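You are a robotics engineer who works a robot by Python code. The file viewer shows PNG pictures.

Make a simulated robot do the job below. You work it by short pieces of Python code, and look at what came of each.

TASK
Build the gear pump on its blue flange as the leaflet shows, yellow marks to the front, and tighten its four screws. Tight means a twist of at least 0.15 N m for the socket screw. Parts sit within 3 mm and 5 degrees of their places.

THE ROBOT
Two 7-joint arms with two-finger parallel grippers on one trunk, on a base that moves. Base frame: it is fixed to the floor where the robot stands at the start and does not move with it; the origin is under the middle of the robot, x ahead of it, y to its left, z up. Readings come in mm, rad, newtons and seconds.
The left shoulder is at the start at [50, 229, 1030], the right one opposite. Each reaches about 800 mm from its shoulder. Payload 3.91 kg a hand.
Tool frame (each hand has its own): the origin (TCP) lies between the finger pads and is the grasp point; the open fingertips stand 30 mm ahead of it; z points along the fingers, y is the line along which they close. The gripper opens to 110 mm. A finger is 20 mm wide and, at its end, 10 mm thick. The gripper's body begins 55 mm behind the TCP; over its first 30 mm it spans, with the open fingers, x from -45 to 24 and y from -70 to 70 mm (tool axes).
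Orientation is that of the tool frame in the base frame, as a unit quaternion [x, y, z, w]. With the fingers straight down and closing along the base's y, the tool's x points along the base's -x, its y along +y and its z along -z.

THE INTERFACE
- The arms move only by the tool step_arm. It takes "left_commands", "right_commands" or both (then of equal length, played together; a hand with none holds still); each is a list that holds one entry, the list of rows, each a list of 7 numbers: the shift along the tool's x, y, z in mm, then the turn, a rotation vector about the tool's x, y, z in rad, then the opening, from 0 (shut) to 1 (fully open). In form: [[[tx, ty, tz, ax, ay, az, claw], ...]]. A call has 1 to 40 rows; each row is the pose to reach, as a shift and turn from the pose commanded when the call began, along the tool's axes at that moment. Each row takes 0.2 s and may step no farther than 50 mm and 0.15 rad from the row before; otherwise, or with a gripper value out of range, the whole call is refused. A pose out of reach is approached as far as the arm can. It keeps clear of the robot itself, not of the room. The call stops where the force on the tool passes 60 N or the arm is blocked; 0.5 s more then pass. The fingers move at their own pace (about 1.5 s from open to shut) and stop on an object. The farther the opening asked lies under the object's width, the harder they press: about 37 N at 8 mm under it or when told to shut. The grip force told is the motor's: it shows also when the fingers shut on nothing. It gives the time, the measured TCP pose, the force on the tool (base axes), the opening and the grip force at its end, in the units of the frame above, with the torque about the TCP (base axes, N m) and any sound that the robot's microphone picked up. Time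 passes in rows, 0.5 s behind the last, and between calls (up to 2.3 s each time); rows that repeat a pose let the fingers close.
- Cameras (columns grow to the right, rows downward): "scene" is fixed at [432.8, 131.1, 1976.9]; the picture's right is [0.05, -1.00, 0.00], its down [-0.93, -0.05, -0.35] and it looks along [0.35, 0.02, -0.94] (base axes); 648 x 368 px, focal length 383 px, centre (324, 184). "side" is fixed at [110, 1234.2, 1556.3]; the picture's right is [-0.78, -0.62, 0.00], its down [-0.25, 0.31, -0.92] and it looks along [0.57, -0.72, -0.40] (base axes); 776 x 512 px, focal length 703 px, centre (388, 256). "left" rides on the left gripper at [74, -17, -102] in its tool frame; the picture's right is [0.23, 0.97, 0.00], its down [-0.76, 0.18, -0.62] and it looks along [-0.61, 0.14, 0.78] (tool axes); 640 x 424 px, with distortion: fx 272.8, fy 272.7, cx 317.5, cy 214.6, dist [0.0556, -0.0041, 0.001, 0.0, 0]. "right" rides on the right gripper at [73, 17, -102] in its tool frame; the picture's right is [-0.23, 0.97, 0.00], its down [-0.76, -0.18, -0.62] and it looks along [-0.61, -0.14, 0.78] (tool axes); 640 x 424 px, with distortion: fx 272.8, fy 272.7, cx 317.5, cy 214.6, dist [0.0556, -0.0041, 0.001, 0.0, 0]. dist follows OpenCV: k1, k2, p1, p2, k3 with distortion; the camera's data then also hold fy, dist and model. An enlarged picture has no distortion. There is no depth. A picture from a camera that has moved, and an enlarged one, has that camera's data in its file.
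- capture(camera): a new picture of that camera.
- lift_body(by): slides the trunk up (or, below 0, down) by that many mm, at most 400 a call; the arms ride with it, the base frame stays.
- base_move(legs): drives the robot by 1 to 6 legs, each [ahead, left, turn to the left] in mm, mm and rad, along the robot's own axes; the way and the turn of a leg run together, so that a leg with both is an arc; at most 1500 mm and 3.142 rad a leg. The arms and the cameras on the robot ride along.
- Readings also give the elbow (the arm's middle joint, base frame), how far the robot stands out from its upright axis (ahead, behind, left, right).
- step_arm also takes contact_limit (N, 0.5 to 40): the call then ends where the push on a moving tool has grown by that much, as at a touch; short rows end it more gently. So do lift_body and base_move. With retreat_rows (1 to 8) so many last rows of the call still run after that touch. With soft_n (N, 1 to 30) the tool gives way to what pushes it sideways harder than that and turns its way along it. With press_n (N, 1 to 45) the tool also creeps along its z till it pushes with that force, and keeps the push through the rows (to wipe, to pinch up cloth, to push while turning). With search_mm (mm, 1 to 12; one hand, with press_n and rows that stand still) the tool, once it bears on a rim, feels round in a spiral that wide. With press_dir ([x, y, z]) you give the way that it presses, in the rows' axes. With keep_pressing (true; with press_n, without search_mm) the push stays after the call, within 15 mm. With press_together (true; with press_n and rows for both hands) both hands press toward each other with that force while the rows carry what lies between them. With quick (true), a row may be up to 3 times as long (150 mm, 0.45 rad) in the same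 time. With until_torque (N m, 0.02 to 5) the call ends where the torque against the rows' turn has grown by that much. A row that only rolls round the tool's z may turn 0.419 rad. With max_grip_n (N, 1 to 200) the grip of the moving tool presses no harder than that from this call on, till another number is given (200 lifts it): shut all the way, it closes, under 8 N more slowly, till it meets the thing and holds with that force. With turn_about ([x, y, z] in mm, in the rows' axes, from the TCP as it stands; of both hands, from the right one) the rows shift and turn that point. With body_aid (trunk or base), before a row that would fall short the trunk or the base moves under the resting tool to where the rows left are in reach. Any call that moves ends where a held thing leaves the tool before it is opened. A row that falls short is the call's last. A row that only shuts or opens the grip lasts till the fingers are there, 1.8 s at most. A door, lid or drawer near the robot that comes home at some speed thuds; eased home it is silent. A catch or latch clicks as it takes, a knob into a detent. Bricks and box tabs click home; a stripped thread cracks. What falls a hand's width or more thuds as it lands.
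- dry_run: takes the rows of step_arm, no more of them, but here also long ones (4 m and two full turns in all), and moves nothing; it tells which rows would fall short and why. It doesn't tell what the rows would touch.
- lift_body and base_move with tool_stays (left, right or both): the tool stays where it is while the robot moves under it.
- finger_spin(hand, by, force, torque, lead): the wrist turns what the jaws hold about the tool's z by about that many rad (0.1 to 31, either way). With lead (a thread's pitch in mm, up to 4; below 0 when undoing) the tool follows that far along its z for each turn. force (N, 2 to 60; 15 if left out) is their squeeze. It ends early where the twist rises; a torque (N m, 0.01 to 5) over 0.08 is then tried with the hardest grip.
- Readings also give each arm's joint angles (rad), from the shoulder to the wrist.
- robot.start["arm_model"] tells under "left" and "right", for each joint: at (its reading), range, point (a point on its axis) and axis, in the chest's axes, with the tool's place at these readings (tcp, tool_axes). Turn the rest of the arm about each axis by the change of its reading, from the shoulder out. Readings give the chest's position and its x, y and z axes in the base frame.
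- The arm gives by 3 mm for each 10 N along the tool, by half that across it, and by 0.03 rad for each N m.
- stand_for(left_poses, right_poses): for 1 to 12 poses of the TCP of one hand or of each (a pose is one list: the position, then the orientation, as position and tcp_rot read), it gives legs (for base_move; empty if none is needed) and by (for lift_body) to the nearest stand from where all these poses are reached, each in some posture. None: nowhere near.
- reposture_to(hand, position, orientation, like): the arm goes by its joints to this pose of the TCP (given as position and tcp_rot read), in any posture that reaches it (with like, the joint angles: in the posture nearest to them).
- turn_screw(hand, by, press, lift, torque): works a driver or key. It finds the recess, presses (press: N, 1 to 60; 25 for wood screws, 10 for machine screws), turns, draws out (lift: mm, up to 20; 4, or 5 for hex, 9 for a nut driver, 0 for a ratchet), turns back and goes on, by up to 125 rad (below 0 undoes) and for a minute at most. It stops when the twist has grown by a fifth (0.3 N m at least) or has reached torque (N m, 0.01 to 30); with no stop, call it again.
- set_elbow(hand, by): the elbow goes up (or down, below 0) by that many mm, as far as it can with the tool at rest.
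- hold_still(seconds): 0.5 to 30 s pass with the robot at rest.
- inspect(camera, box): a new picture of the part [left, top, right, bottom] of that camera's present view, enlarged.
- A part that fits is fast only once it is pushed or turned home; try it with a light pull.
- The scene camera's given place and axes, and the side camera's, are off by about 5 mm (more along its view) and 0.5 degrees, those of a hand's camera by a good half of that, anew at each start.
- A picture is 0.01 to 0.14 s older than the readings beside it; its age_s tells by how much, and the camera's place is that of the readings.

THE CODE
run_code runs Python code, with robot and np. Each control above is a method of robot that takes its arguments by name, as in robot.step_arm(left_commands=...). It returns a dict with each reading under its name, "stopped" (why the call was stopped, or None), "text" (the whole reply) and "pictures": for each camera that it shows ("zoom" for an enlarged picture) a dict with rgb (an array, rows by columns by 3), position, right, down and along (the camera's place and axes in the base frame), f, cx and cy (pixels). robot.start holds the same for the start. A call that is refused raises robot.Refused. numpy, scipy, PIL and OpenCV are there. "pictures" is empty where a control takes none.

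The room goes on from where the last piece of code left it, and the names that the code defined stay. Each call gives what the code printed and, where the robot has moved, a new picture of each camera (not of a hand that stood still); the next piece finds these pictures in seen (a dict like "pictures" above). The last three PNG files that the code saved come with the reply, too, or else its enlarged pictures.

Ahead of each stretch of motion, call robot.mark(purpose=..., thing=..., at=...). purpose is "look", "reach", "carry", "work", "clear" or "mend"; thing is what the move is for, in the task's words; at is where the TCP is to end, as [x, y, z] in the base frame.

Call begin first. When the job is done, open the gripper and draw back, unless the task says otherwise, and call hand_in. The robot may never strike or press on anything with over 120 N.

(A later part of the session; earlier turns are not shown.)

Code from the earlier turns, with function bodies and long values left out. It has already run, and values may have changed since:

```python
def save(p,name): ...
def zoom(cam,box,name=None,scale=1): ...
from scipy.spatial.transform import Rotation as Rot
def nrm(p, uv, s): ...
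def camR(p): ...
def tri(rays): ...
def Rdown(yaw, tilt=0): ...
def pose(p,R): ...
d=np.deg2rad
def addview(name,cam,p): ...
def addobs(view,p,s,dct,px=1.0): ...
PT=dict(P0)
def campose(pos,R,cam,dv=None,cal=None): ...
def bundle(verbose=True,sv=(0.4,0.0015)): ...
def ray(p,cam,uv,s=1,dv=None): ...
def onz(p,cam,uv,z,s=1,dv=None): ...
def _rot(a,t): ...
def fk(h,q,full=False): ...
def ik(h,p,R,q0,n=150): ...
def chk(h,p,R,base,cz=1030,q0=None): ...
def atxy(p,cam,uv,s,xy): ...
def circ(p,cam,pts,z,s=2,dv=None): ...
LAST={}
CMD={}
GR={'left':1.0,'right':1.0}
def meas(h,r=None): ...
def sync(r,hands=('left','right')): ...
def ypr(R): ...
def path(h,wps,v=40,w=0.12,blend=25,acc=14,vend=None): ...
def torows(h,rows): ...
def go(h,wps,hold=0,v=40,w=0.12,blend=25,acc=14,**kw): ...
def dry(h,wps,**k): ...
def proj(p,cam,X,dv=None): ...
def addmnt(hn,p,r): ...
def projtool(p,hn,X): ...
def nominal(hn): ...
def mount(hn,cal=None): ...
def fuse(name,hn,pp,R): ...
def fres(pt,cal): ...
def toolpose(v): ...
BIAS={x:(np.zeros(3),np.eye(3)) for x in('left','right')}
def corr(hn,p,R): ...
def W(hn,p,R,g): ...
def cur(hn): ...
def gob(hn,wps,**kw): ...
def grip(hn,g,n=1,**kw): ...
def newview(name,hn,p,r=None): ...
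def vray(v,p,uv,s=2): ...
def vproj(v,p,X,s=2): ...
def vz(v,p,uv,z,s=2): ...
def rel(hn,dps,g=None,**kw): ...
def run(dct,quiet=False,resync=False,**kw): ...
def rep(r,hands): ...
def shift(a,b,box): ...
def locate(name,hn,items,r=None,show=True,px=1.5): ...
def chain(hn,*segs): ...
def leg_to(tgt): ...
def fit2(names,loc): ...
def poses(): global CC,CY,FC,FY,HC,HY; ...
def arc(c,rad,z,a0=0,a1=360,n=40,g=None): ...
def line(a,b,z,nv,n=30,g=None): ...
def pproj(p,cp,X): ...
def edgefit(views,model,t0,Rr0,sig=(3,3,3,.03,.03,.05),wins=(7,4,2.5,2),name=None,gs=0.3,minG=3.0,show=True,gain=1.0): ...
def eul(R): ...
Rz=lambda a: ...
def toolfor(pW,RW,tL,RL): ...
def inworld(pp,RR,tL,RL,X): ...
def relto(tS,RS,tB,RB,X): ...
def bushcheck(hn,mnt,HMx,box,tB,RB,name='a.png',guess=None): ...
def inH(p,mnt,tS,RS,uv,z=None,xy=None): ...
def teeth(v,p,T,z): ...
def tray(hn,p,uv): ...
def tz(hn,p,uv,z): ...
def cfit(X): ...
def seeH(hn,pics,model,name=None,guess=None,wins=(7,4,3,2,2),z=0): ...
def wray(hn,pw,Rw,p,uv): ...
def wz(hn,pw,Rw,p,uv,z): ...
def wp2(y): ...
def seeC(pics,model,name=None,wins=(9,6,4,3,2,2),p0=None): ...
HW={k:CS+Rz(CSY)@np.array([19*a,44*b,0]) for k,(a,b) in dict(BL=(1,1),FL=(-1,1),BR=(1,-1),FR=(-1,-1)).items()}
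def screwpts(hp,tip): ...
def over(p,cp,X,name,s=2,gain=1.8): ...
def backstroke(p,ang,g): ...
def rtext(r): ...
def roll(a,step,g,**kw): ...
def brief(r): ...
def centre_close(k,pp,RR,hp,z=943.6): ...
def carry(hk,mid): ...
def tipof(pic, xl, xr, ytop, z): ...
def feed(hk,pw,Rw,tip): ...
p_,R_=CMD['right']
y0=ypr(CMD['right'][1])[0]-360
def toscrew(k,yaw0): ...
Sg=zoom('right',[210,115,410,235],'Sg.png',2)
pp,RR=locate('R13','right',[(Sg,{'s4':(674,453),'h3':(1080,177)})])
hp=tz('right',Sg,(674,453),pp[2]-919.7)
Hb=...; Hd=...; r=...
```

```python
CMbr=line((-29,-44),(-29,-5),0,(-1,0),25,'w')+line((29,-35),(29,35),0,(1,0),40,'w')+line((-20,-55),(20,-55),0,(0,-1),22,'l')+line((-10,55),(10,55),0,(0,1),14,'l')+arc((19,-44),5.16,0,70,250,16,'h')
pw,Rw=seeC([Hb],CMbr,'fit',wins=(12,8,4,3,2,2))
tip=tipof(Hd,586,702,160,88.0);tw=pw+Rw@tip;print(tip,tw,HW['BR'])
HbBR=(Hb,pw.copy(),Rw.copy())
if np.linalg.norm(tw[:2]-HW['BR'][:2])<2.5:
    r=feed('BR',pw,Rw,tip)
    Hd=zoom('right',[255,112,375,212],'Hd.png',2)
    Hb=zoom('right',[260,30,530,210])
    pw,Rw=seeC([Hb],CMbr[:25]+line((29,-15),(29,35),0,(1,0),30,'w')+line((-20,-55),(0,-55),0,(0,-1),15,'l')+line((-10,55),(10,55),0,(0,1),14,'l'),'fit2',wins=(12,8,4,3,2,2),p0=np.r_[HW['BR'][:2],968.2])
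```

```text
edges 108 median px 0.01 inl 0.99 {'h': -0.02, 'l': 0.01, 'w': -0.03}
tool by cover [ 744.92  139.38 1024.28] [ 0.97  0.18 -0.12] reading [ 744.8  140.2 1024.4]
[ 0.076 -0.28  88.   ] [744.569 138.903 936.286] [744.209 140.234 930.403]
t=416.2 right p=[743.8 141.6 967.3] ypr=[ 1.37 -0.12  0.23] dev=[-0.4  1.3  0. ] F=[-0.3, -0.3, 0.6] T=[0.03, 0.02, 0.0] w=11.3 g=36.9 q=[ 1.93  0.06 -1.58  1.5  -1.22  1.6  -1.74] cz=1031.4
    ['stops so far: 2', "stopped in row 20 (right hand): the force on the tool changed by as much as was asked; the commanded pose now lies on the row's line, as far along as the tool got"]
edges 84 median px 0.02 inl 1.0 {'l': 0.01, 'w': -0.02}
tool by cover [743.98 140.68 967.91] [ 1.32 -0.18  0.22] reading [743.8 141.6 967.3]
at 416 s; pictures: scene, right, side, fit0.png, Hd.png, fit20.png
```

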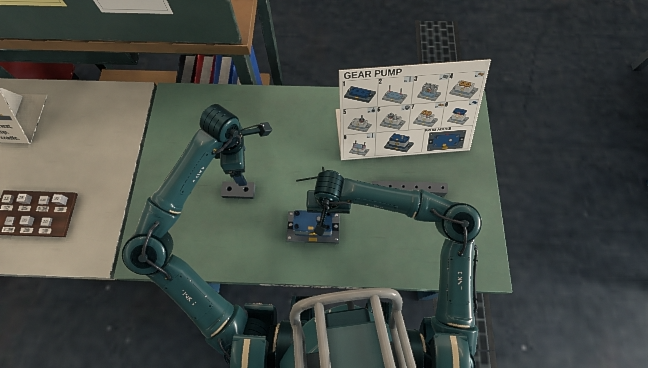

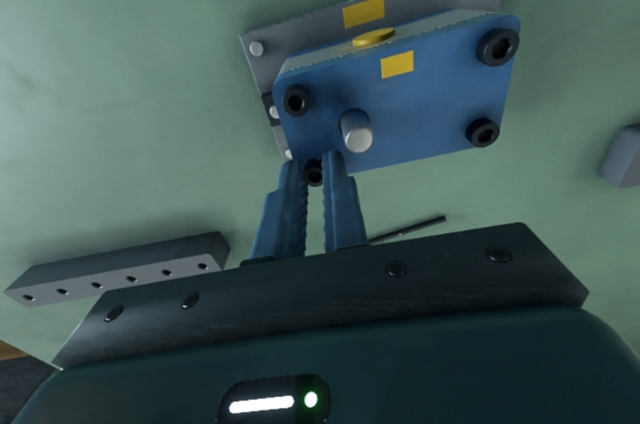

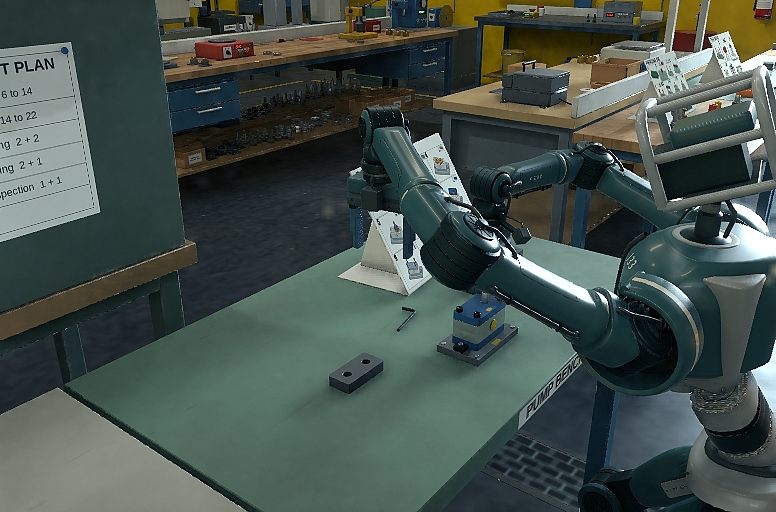

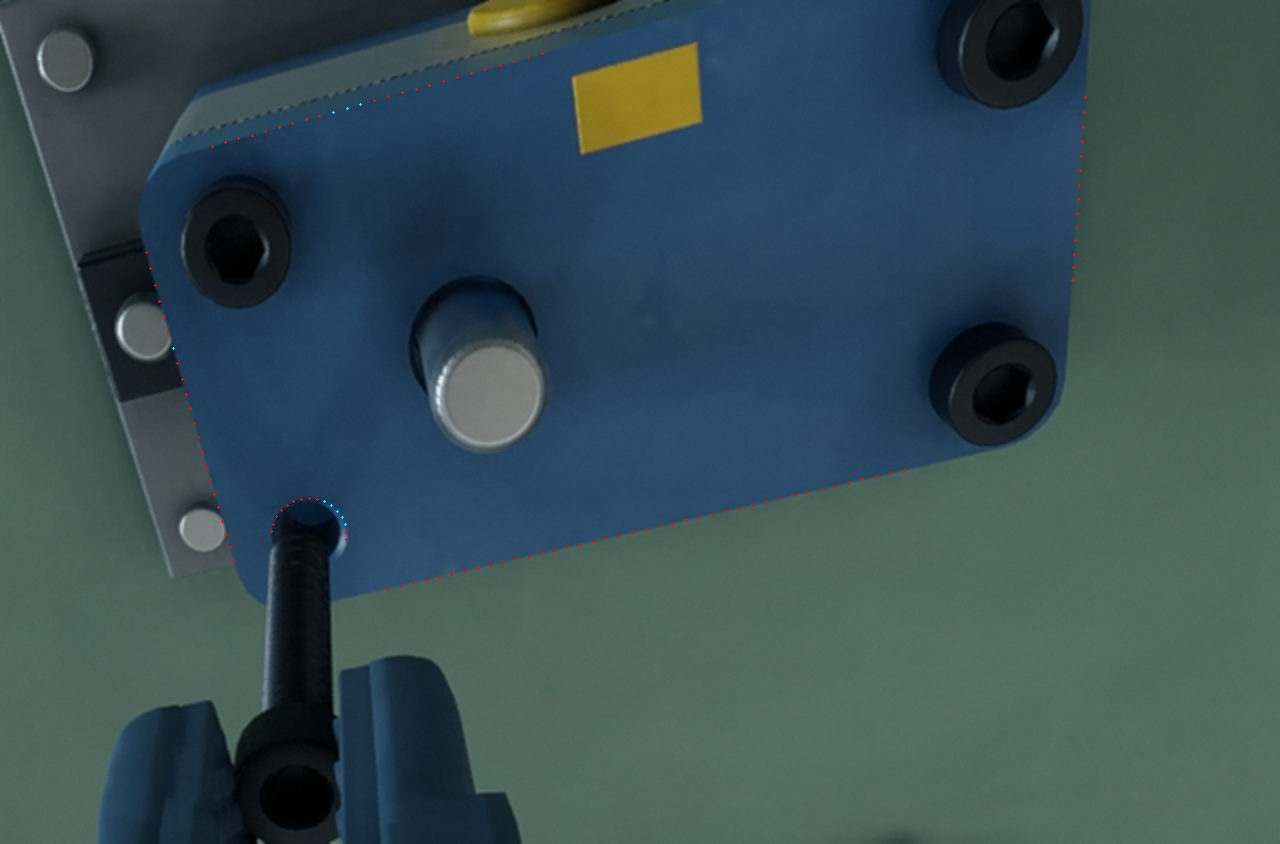

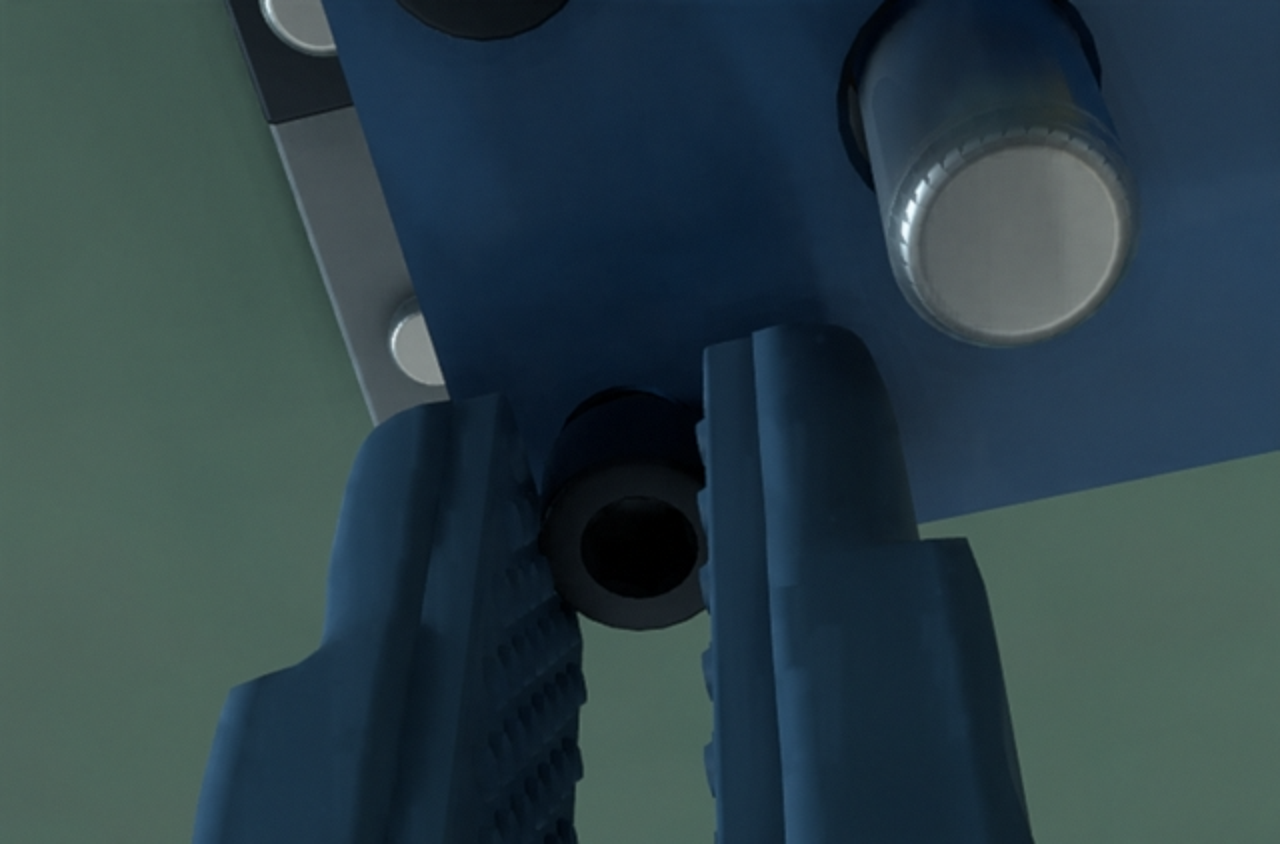

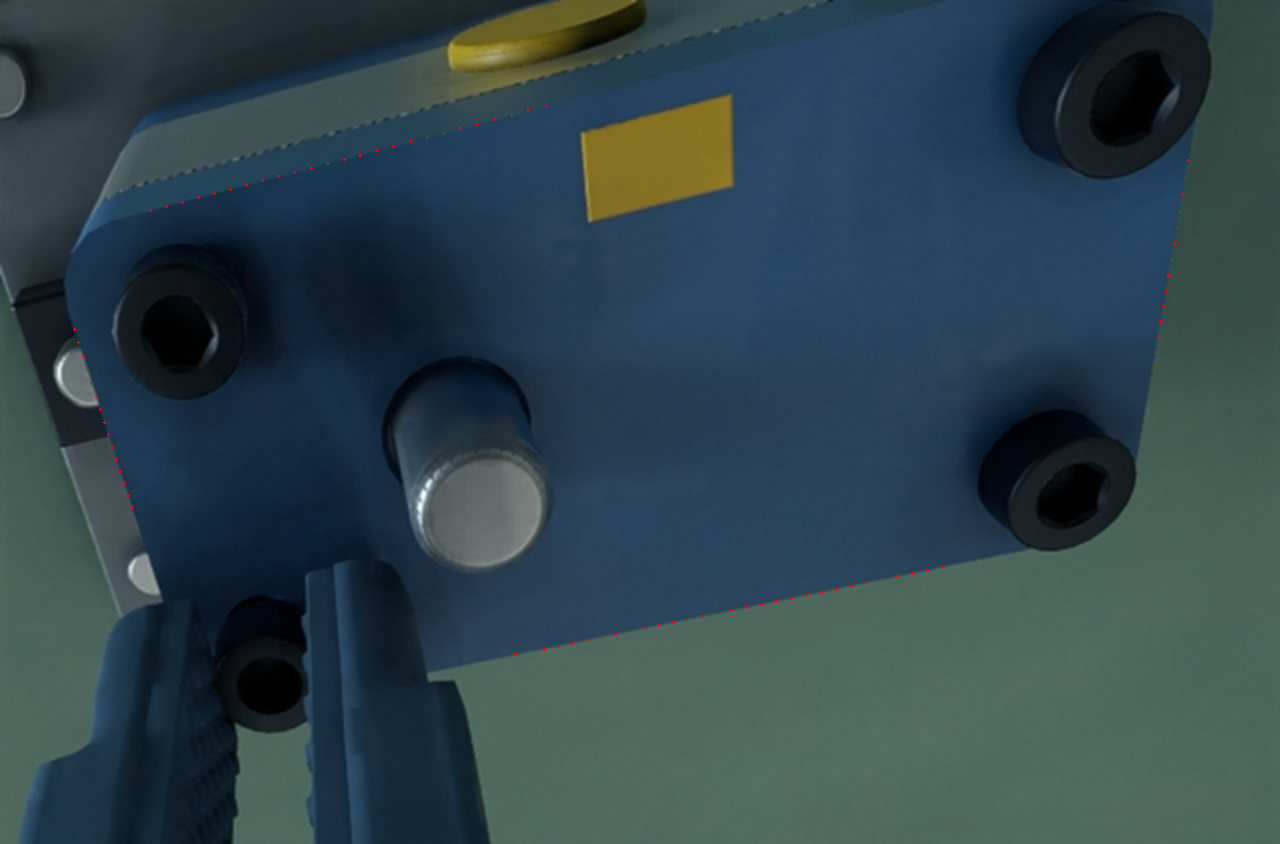

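```python
SOCK={'pw':pw.copy(),'Rw':Rw.copy(),'FR':zoom('right',[265,82,325,122]),'FL':zoom('right',[462,22,532,72]),'BL':zoom('right',[452,112,512,152])}
robot.mark(purpose='work',thing='fourth screw',at=[744.2,140.2,963.0])
r=robot.finger_spin(hand='right',by=31,lead=1.25,torque=0.07)
LAST['r']=r;rtext(r)
Hd=zoom('right',[255,112,375,212],'Hd.png',2)
K1=zoom('scene',[280,155,340,192],'K1.png',2)
K2=zoom('side',[380,298,440,338],'K2.png',1.6)
```

```text
t: 481.5
right_position: [744.6, 142.0, 964.0]
right_tcp_rot: [-0.579, 0.816, -0.001, 0.004]
right_wrist_force: [0.2, 0.3, -0.3]
right_mean force: [-0.07, -0.33, 0.03]
right_ft_torque: [0.01, -0.02, -0.01]
right_gripper_width: 19.8
right_finger_force: 0.1
right_joint angles: [2.414, -0.093, -2.164, 1.504, -0.595, 1.176, 3.011]
right_elbow: [603.6, -108.2, 1252.6]
stops so far: 2
fingers rolled: 23.911
strokes: 8
at 482 s; pictures: scene, right, side, Hd.png, K1.png, K2.png
```

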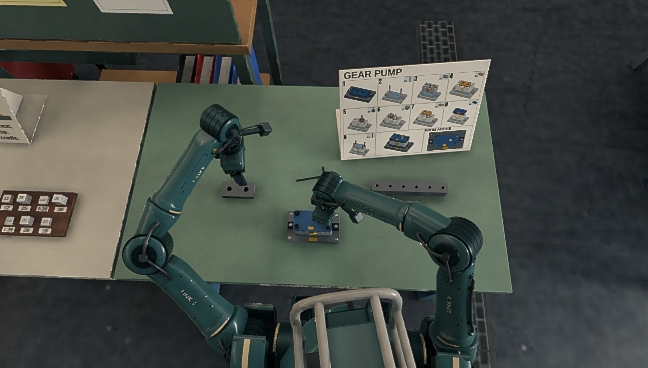

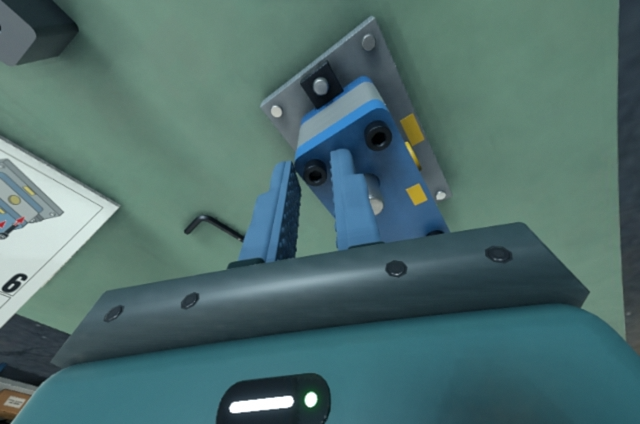

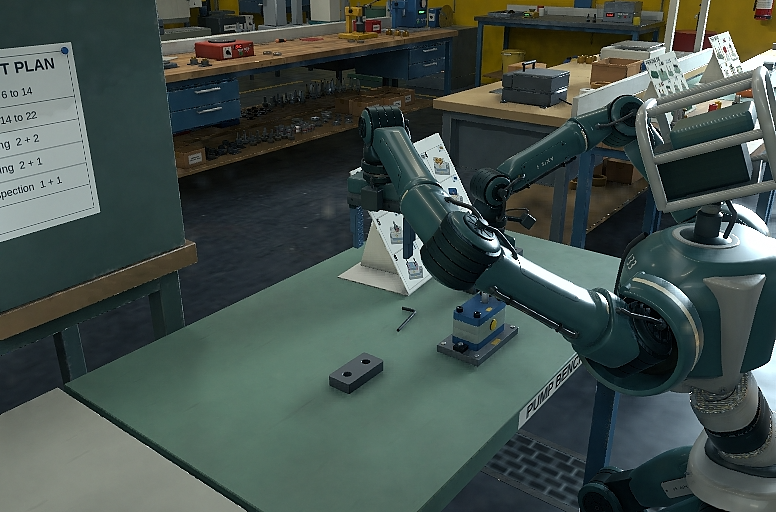

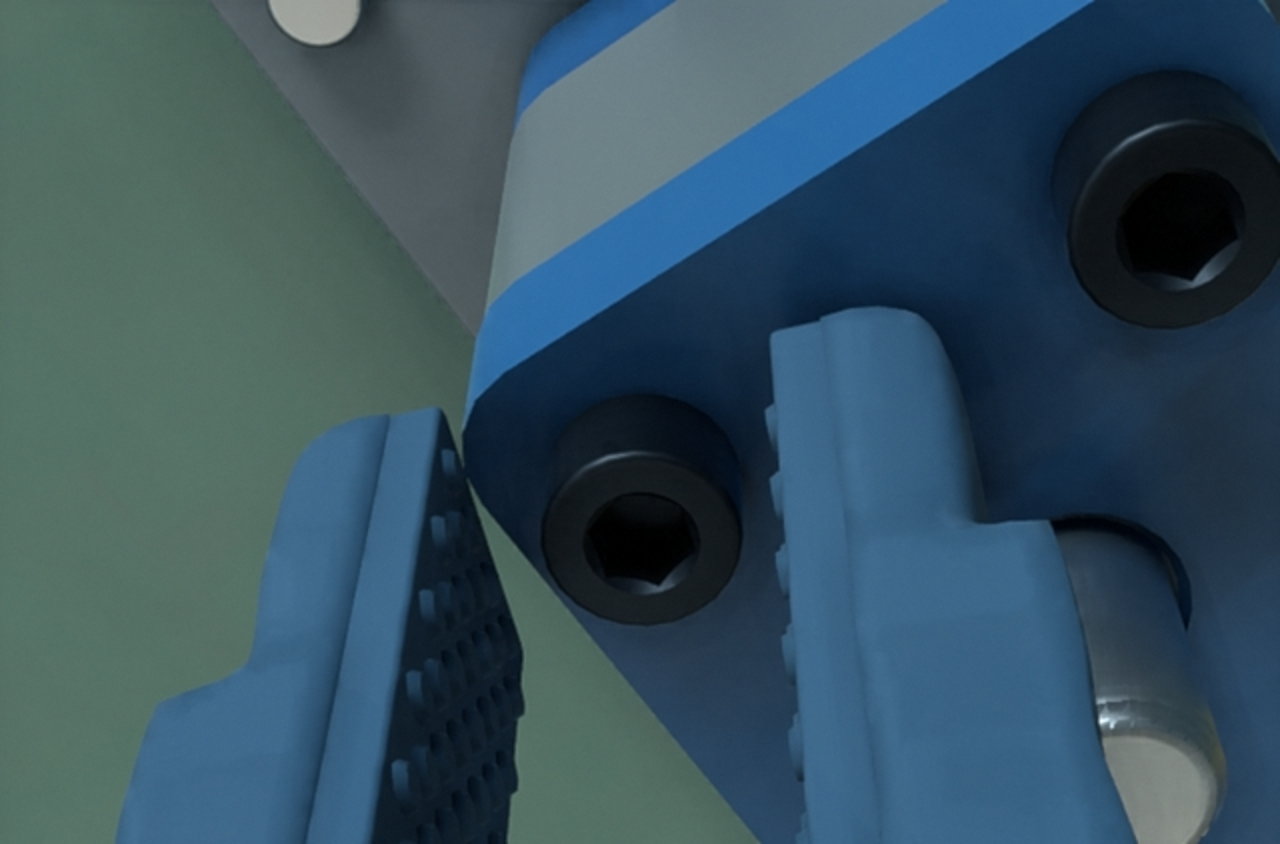

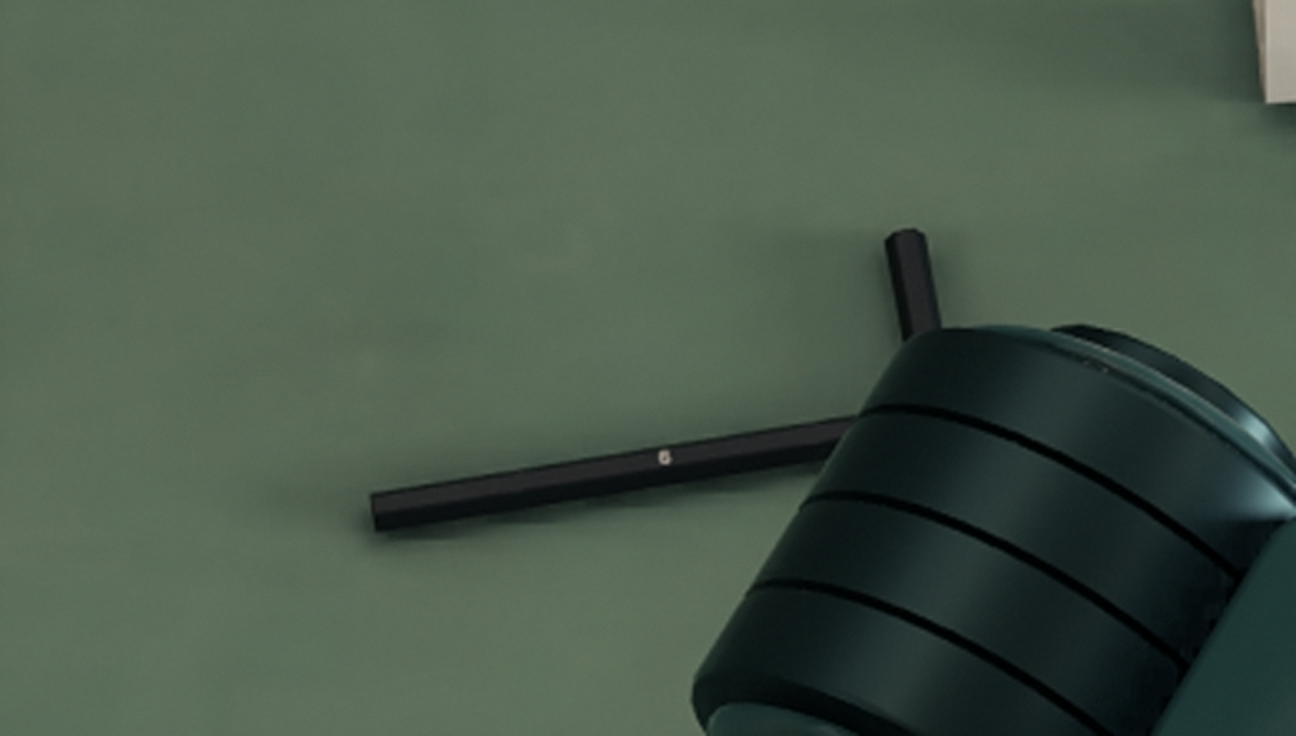

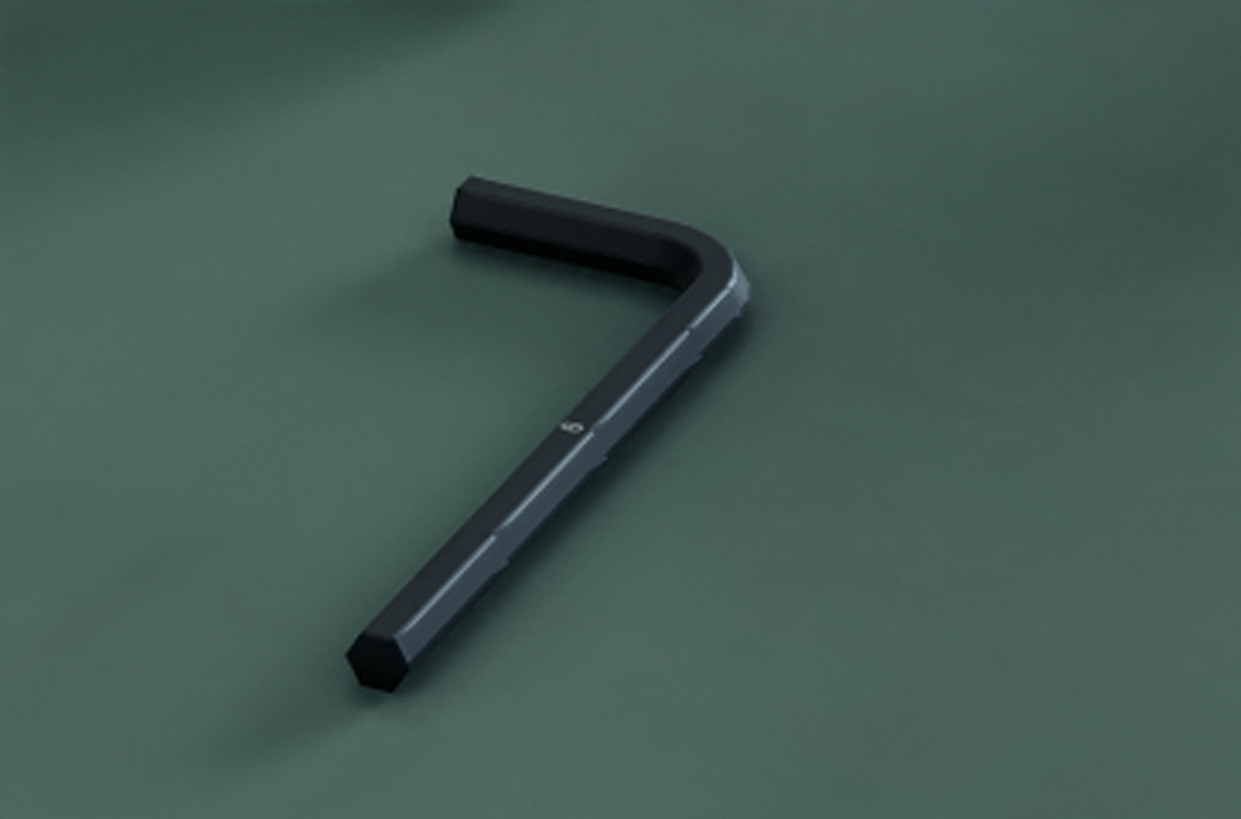

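```python
E_s=vz('scene',K1,(373.5,512),853,2);E_d=vz('side',K2,(378,662),853,1.6)
T_s=vz('scene',K1,(905,238),853,2);T_d=vz('side',K2,(461,209),853,1.6)
A_s=vz('scene',K1,(870,431),853,2);B_s=vz('scene',K1,(927,370),853,2)
print(E_s,E_d,T_s,T_d,A_s,B_s)
u=(E_s-A_s)/np.linalg.norm(E_s-A_s);s_=np.cross(u,[0,0,1.])
KC=E_s+u*((T_s-E_s)@u);print('u',u,'yaw',np.rad2deg(np.arctan2(-u[0],u[1])),'corner',KC,'long',np.linalg.norm(E_s-KC),'short',(T_s-KC)@s_)
Hb=zoom('right',[270,60,480,245],'Hb.png',2)
```

```text
[873.014 249.12  853.   ] [872.558 249.912 853.   ] [924.933 167.246 853.   ] [924.688 168.666 853.   ] [891.046 170.945 853.   ] [902.068 162.427 853.   ]
u [-0.225  0.974  0.   ] yaw 12.989143635734939 corner [893.568 160.012 853.   ] long 91.44821833712382 short 32.188498199422604
at 482 s; pictures: Hb.png
```

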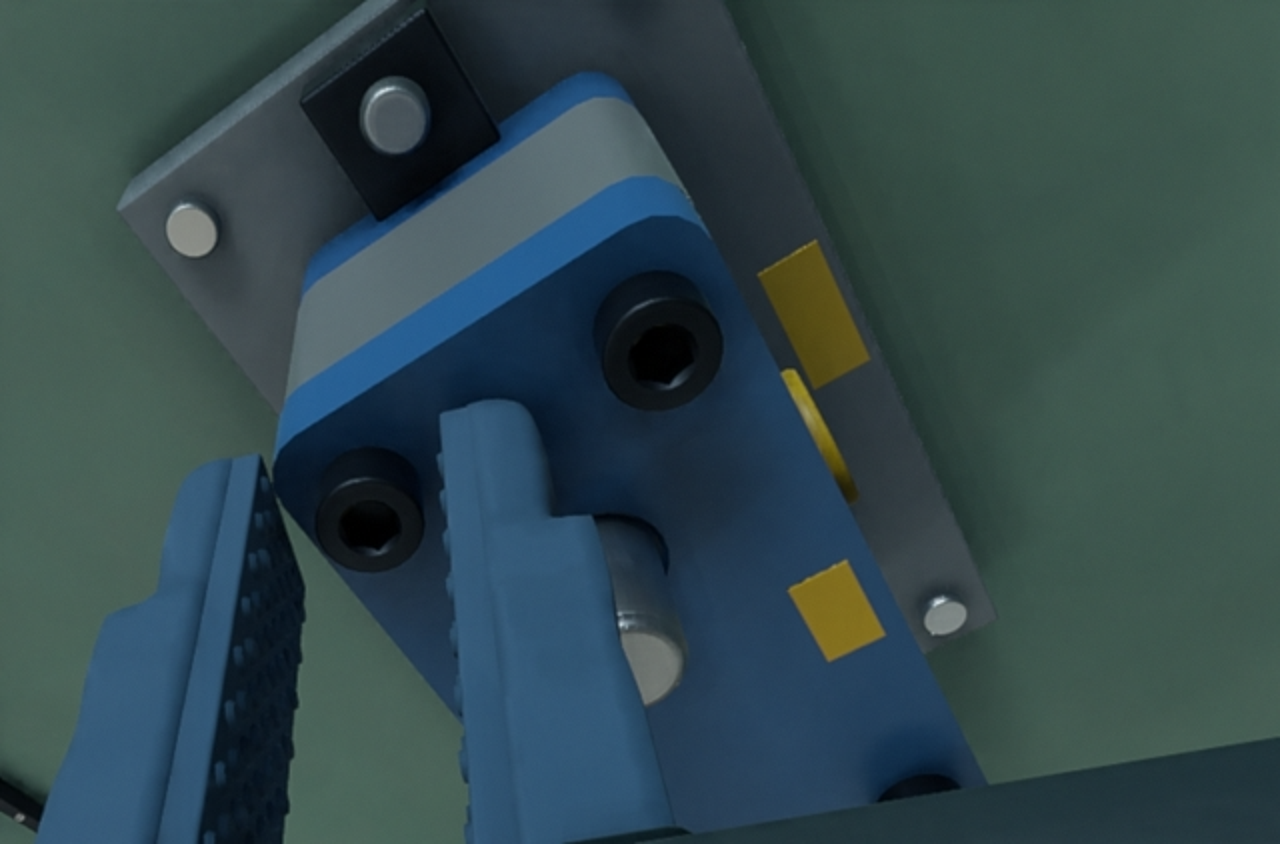

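```python
SOCK['BRpic']=Hd;SOCK['BRread']=meas('right')
sync(LAST['r']);
for h in('left','right'): BIAS[h]=(np.zeros(3),np.eye(3))
GR['right']=19.8/110
KC=np.array([893.4,160.4,853.]);KY=d(13.0);K0=Rz(KY)
print(K0.round(3))
# grips in the key's frame (s,u,n)
GL=(np.array([0,78,28.3]),np.array([[0,-1,0],[-1,0,0],[0,0,-1.]]).T)
GRt=(np.array([0,19.,0]),np.array([[-1,0,0],[0,0,1],[0,1,0.]]).T)
def inkey(Kp,KR,G,back=0): return Kp+KR@(G[0]-back*G[1][:,2]),KR@G[1]
al=d(45);KH=np.array([790.,130,1085]);KHR=Rot.from_euler('x',-al).as_matrix()
def cont(h,rows):
    T_=np.array(torows(h,rows),float)
    for i in range(1,len(T_)):
        v_=T_[i,3:6];n_=np.linalg.norm(v_)
        if n_>1e-6:
            alt=v_*(1-2*np.pi/n_)
            if np.linalg.norm(alt-T_[i-1,3:6])<np.linalg.norm(v_-T_[i-1,3:6]): T_[i,3:6]=alt
    return T_.tolist()
pLk,RLk=inkey(KC,K0,GL);pLh,RLh=inkey(KH,KHR,GL);pRh,RRh=inkey(KH,KHR,GRt);pRw,_=inkey(KH,KHR,GRt,back=110)
print(pLk,ypr(RLk),pLh,pRh,pRw,np.linalg.det(RLk),np.linalg.det(RRh))
y0=ypr(CMD['right'][1])[0]-360;p0=CMD['right'][0].copy();print(y0)
Rx_=lambda a:Rot.from_euler('x',d(a)).as_matrix()
wR=[(np.r_[p0[:2],1005.],Rdown(d(y0)),GR['right']),(np.array([750,95,1050.]),Rdown(d(y0+50)),0.2),(np.array([765,55,1090.]),Rx_(8)@Rdown(d(y0+140)),0.2),(np.array([780,50,1125.]),Rx_(25)@Rdown(d(y0+220)),0.2),(pRw,RRh,0.2)]
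rowsR=chain('right',(wR,dict(v=40,w=0.147,acc=14,blend=18)))
wL=[(np.array([865,262,985.]),RLk,0.3),(pLk+[0,0,45],RLk,0.22),(pLk+[0,0,8],RLk,0.22)]
rowsL=chain('left',(wL,dict(v=22,acc=8,blend=25)))
print(len(rowsR),len(rowsL))
n=len(rowsR);pad=[(CMD['left'][0],CMD['left'][1],GR['left'])]*max(0,n-len(rowsL)-4)
rowsL2=pad+rowsL;rowsL2+=[rowsL2[-1]]*(n-len(rowsL2))
print(robot.dry_run(right_commands=[cont('right',rowsR[:40])],left_commands=[cont('left',rowsL2[:40])])['text'])
# the later handover poses
tr=lambda h,l:[cont(h,l)]
print(robot.dry_run(right_commands=tr('right',rowsR[3::4]+[rowsR[-1],rowsR[-1],(pRh,RRh,0.2)]),left_commands=tr('left',rowsL2[3::4]+[(pLk+[0,0,100],RLk,0),(pLh,RLh,0),(pLh,RLh,0)]))['text'])
```

```text
[[ 0.974 -0.225  0.   ]
 [ 0.225  0.974  0.   ]
 [ 0.     0.     1.   ]]
[875.854 236.401 881.3  ] [103.   0.   0.] [ 790.     205.165 1049.857] [ 790.     143.435 1071.565] [ 790.      65.653 1149.347] 0.9999999999999998 1.0
-289.2831533054073
39 15
every row is in reach
every row is in reach
at 482 s; pictures: scene, side
```

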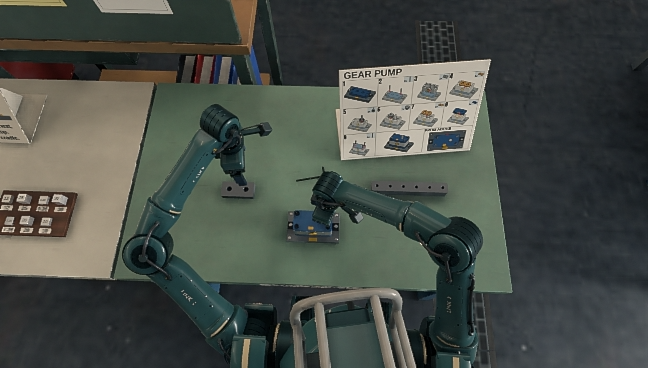

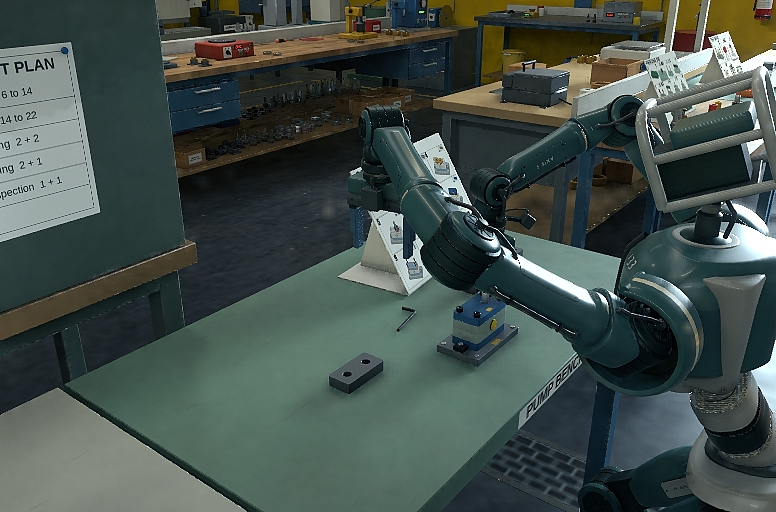

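```python
robot.mark(purpose='reach',thing='hex key',at=pLk.tolist())
r=run({'right':rowsR,'left':rowsL2})
Lk=zoom('left',[190,0,470,230],'Lk.png',2)
K2=zoom('side',[370,290,450,343],'K2.png',1.6)
```

```text
t=489.6 right p=[ 788.4   64.4 1149.6] ypr=[ 0.09  0.21 44.67] dev=[-1.6 -1.3  0.3] F=[-0.3, 0.0, -0.3] T=[-0.01, 0.04, -0.05] w=20.9 g=0.0 q=[ 1.79  0.45 -1.03  1.47 -1.08  1.49 -1.93] cz=1030.6
t=489.6 left p=[875.3 234.7 890.2] ypr=[102.75  -0.2    0.3 ] dev=[-0.6 -1.7  0.9] F=[-0.4, 0.5, -0.3] T=[0.02, 0.0, 0.0] w=23.8 g=0.1 q=[ 1.94  0.51 -1.99  1.42 -1.21  1.41 -0.53] cz=1030.6
    ['stops so far: 2']
at 490 s; pictures: scene, right, left, side, Lk.png, K2.png
```

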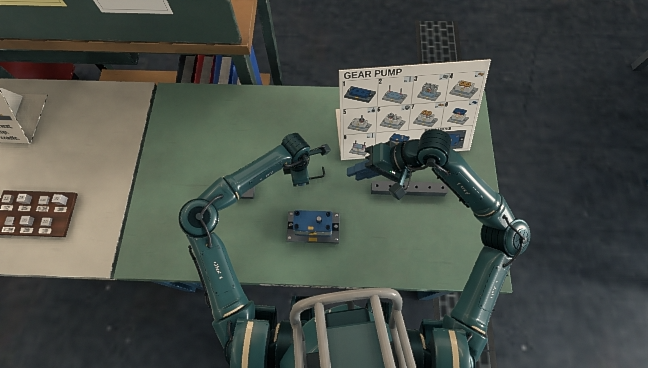

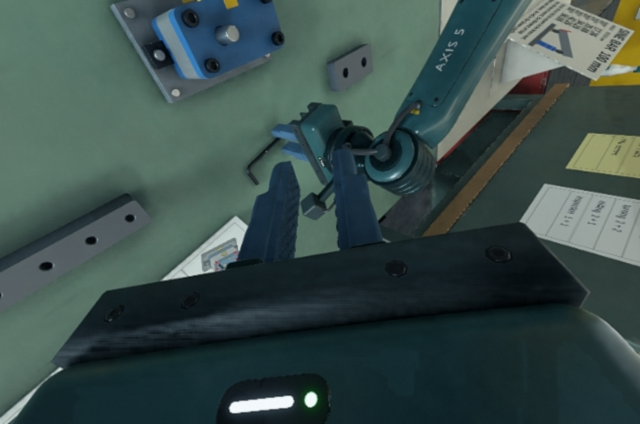

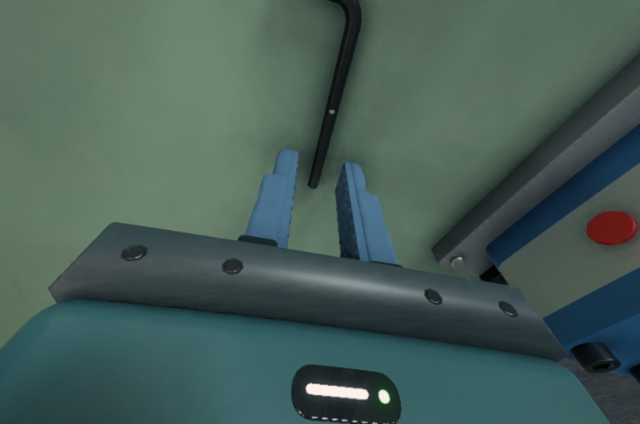

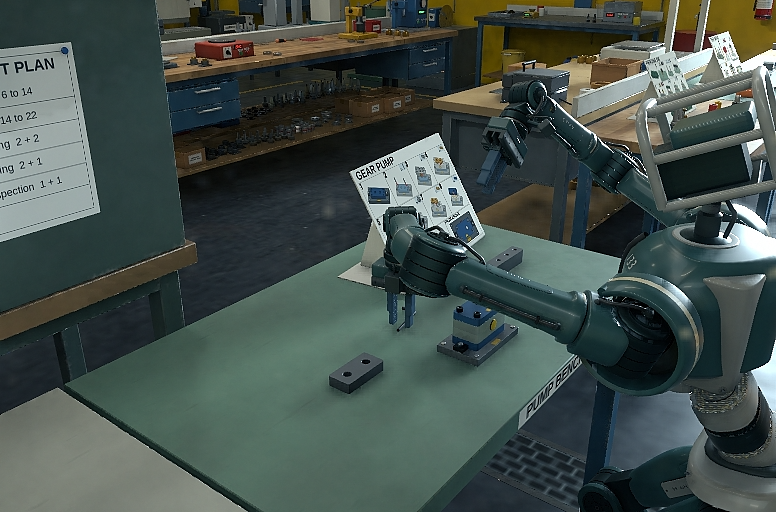

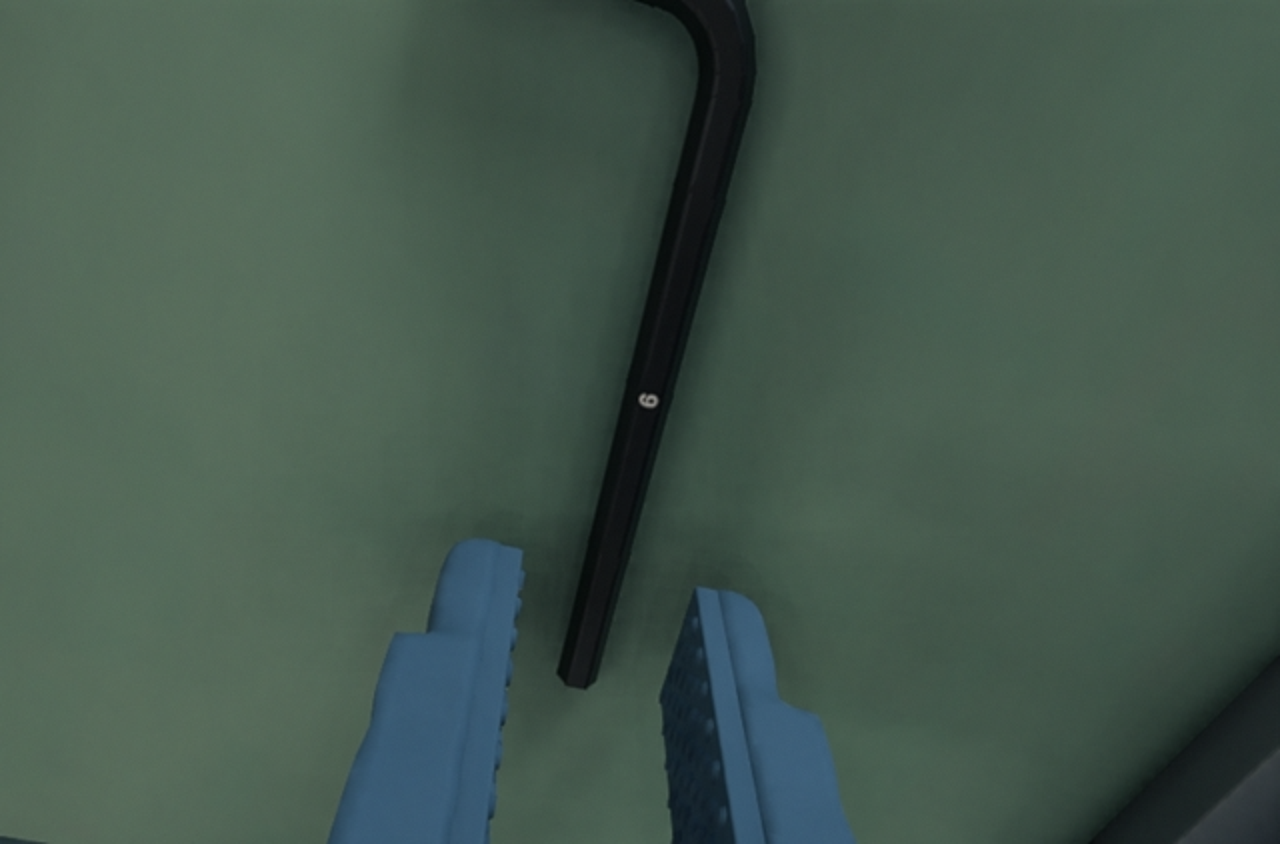

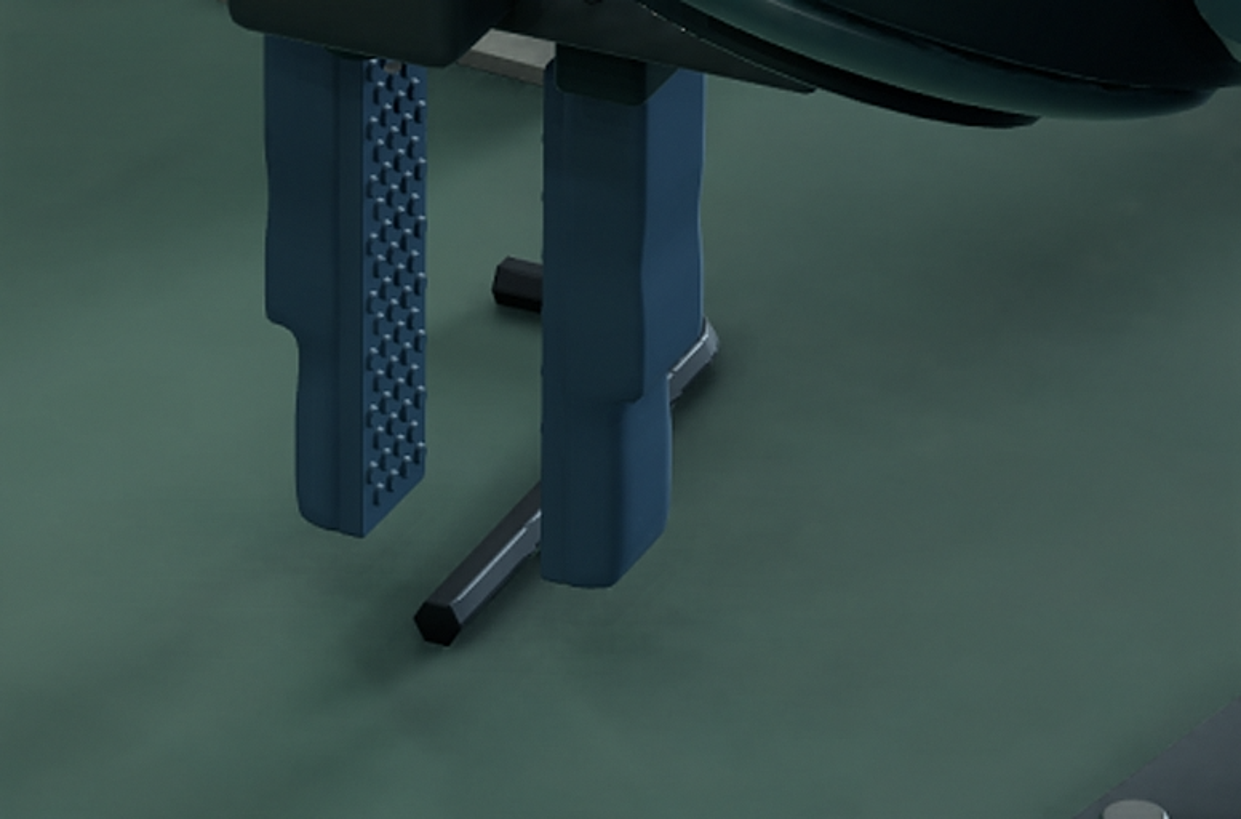

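```python
pl,Rl=meas('left');zk=pl[2]-853
a=tz('left',Lk,(578,676),zk);b=tz('left',Lk,(724,100),zk);c=tz('left',Lk,(649,401),zk-3)
print(a,b,c,np.rad2deg(np.arctan2(b[1]-a[1],b[0]-a[0])))
print(pl+Rl@a,pl+Rl@b,pl+Rl@c, vz('side',K2,(438,622),853,1.6))
ft=np.array([[sx*10,sy*12.4,30.] for sx in(-1,1) for sy in(-1,1)])
print(vproj('side',K2,pl+ft@Rl.T,1.6))
```

```text
[-13.674   0.176  37.2  ] [67.216 -0.076 37.2  ] [32.805 -0.15  34.2  ] -0.178598408938428
[871.89  248.079 853.049] [889.99  169.24  852.769] [882.484 202.812 855.887] [872.681 249.642 853.   ]
[[375.33  538.255]
 [547.086 577.723]
 [439.905 472.678]
 [610.131 511.235]]
at 490 s; pictures: none, as the robot has not moved
```

```python
p_,R_=CMD['left']
r=run({'left':[(p_+[0,0,-z],R_,0.2-0.008*z) for z in (3,5.5,7,8,9,10,10.7)]},contact_limit=2.5)
print(CMD['left'][0])
K2=zoom('side',[370,290,450,343],'K2a.png',1.6)
r=grip('left',0.0,max_grip_n=20)
Lk=zoom('left',[190,0,470,230],'Lk.png',2)
K3=zoom('side',[370,290,450,343],'K3.png',1.6)
```

```text
t=491.8 left p=[875.9 236.3 880.1] ypr=[103.32  -0.18   0.14] dev=[ 0.  -0.1  0. ] F=[0.5, 0.9, 0.5] T=[0.01, -0.03, -0.01] w=13.2 g=0.0 q=[ 1.93  0.51 -2.01  1.43 -1.21  1.38 -0.52] cz=1031.5
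    ['stops so far: 2', "stopped in row 7 (left hand): the force on the tool changed by as much as was asked; the commanded pose now lies on the row's line, as far along as the tool got"]
[875.854 236.401 880.1  ]
t=492.6 left p=[875.9 236.3 880.2] ypr=[103.32  -0.18   0.14] dev=[ 0.  -0.1  0.1] F=[-0.3, -0.2, 0.0] T=[0.03, -0.01, -0.02] w=5.7 g=20.2 q=[ 1.93  0.51 -2.01  1.43 -1.21  1.38 -0.52] cz=1031.5
    ['stops so far: 2']
at 493 s; pictures: scene, left, side, K2a.png, Lk.png, K3.png
```

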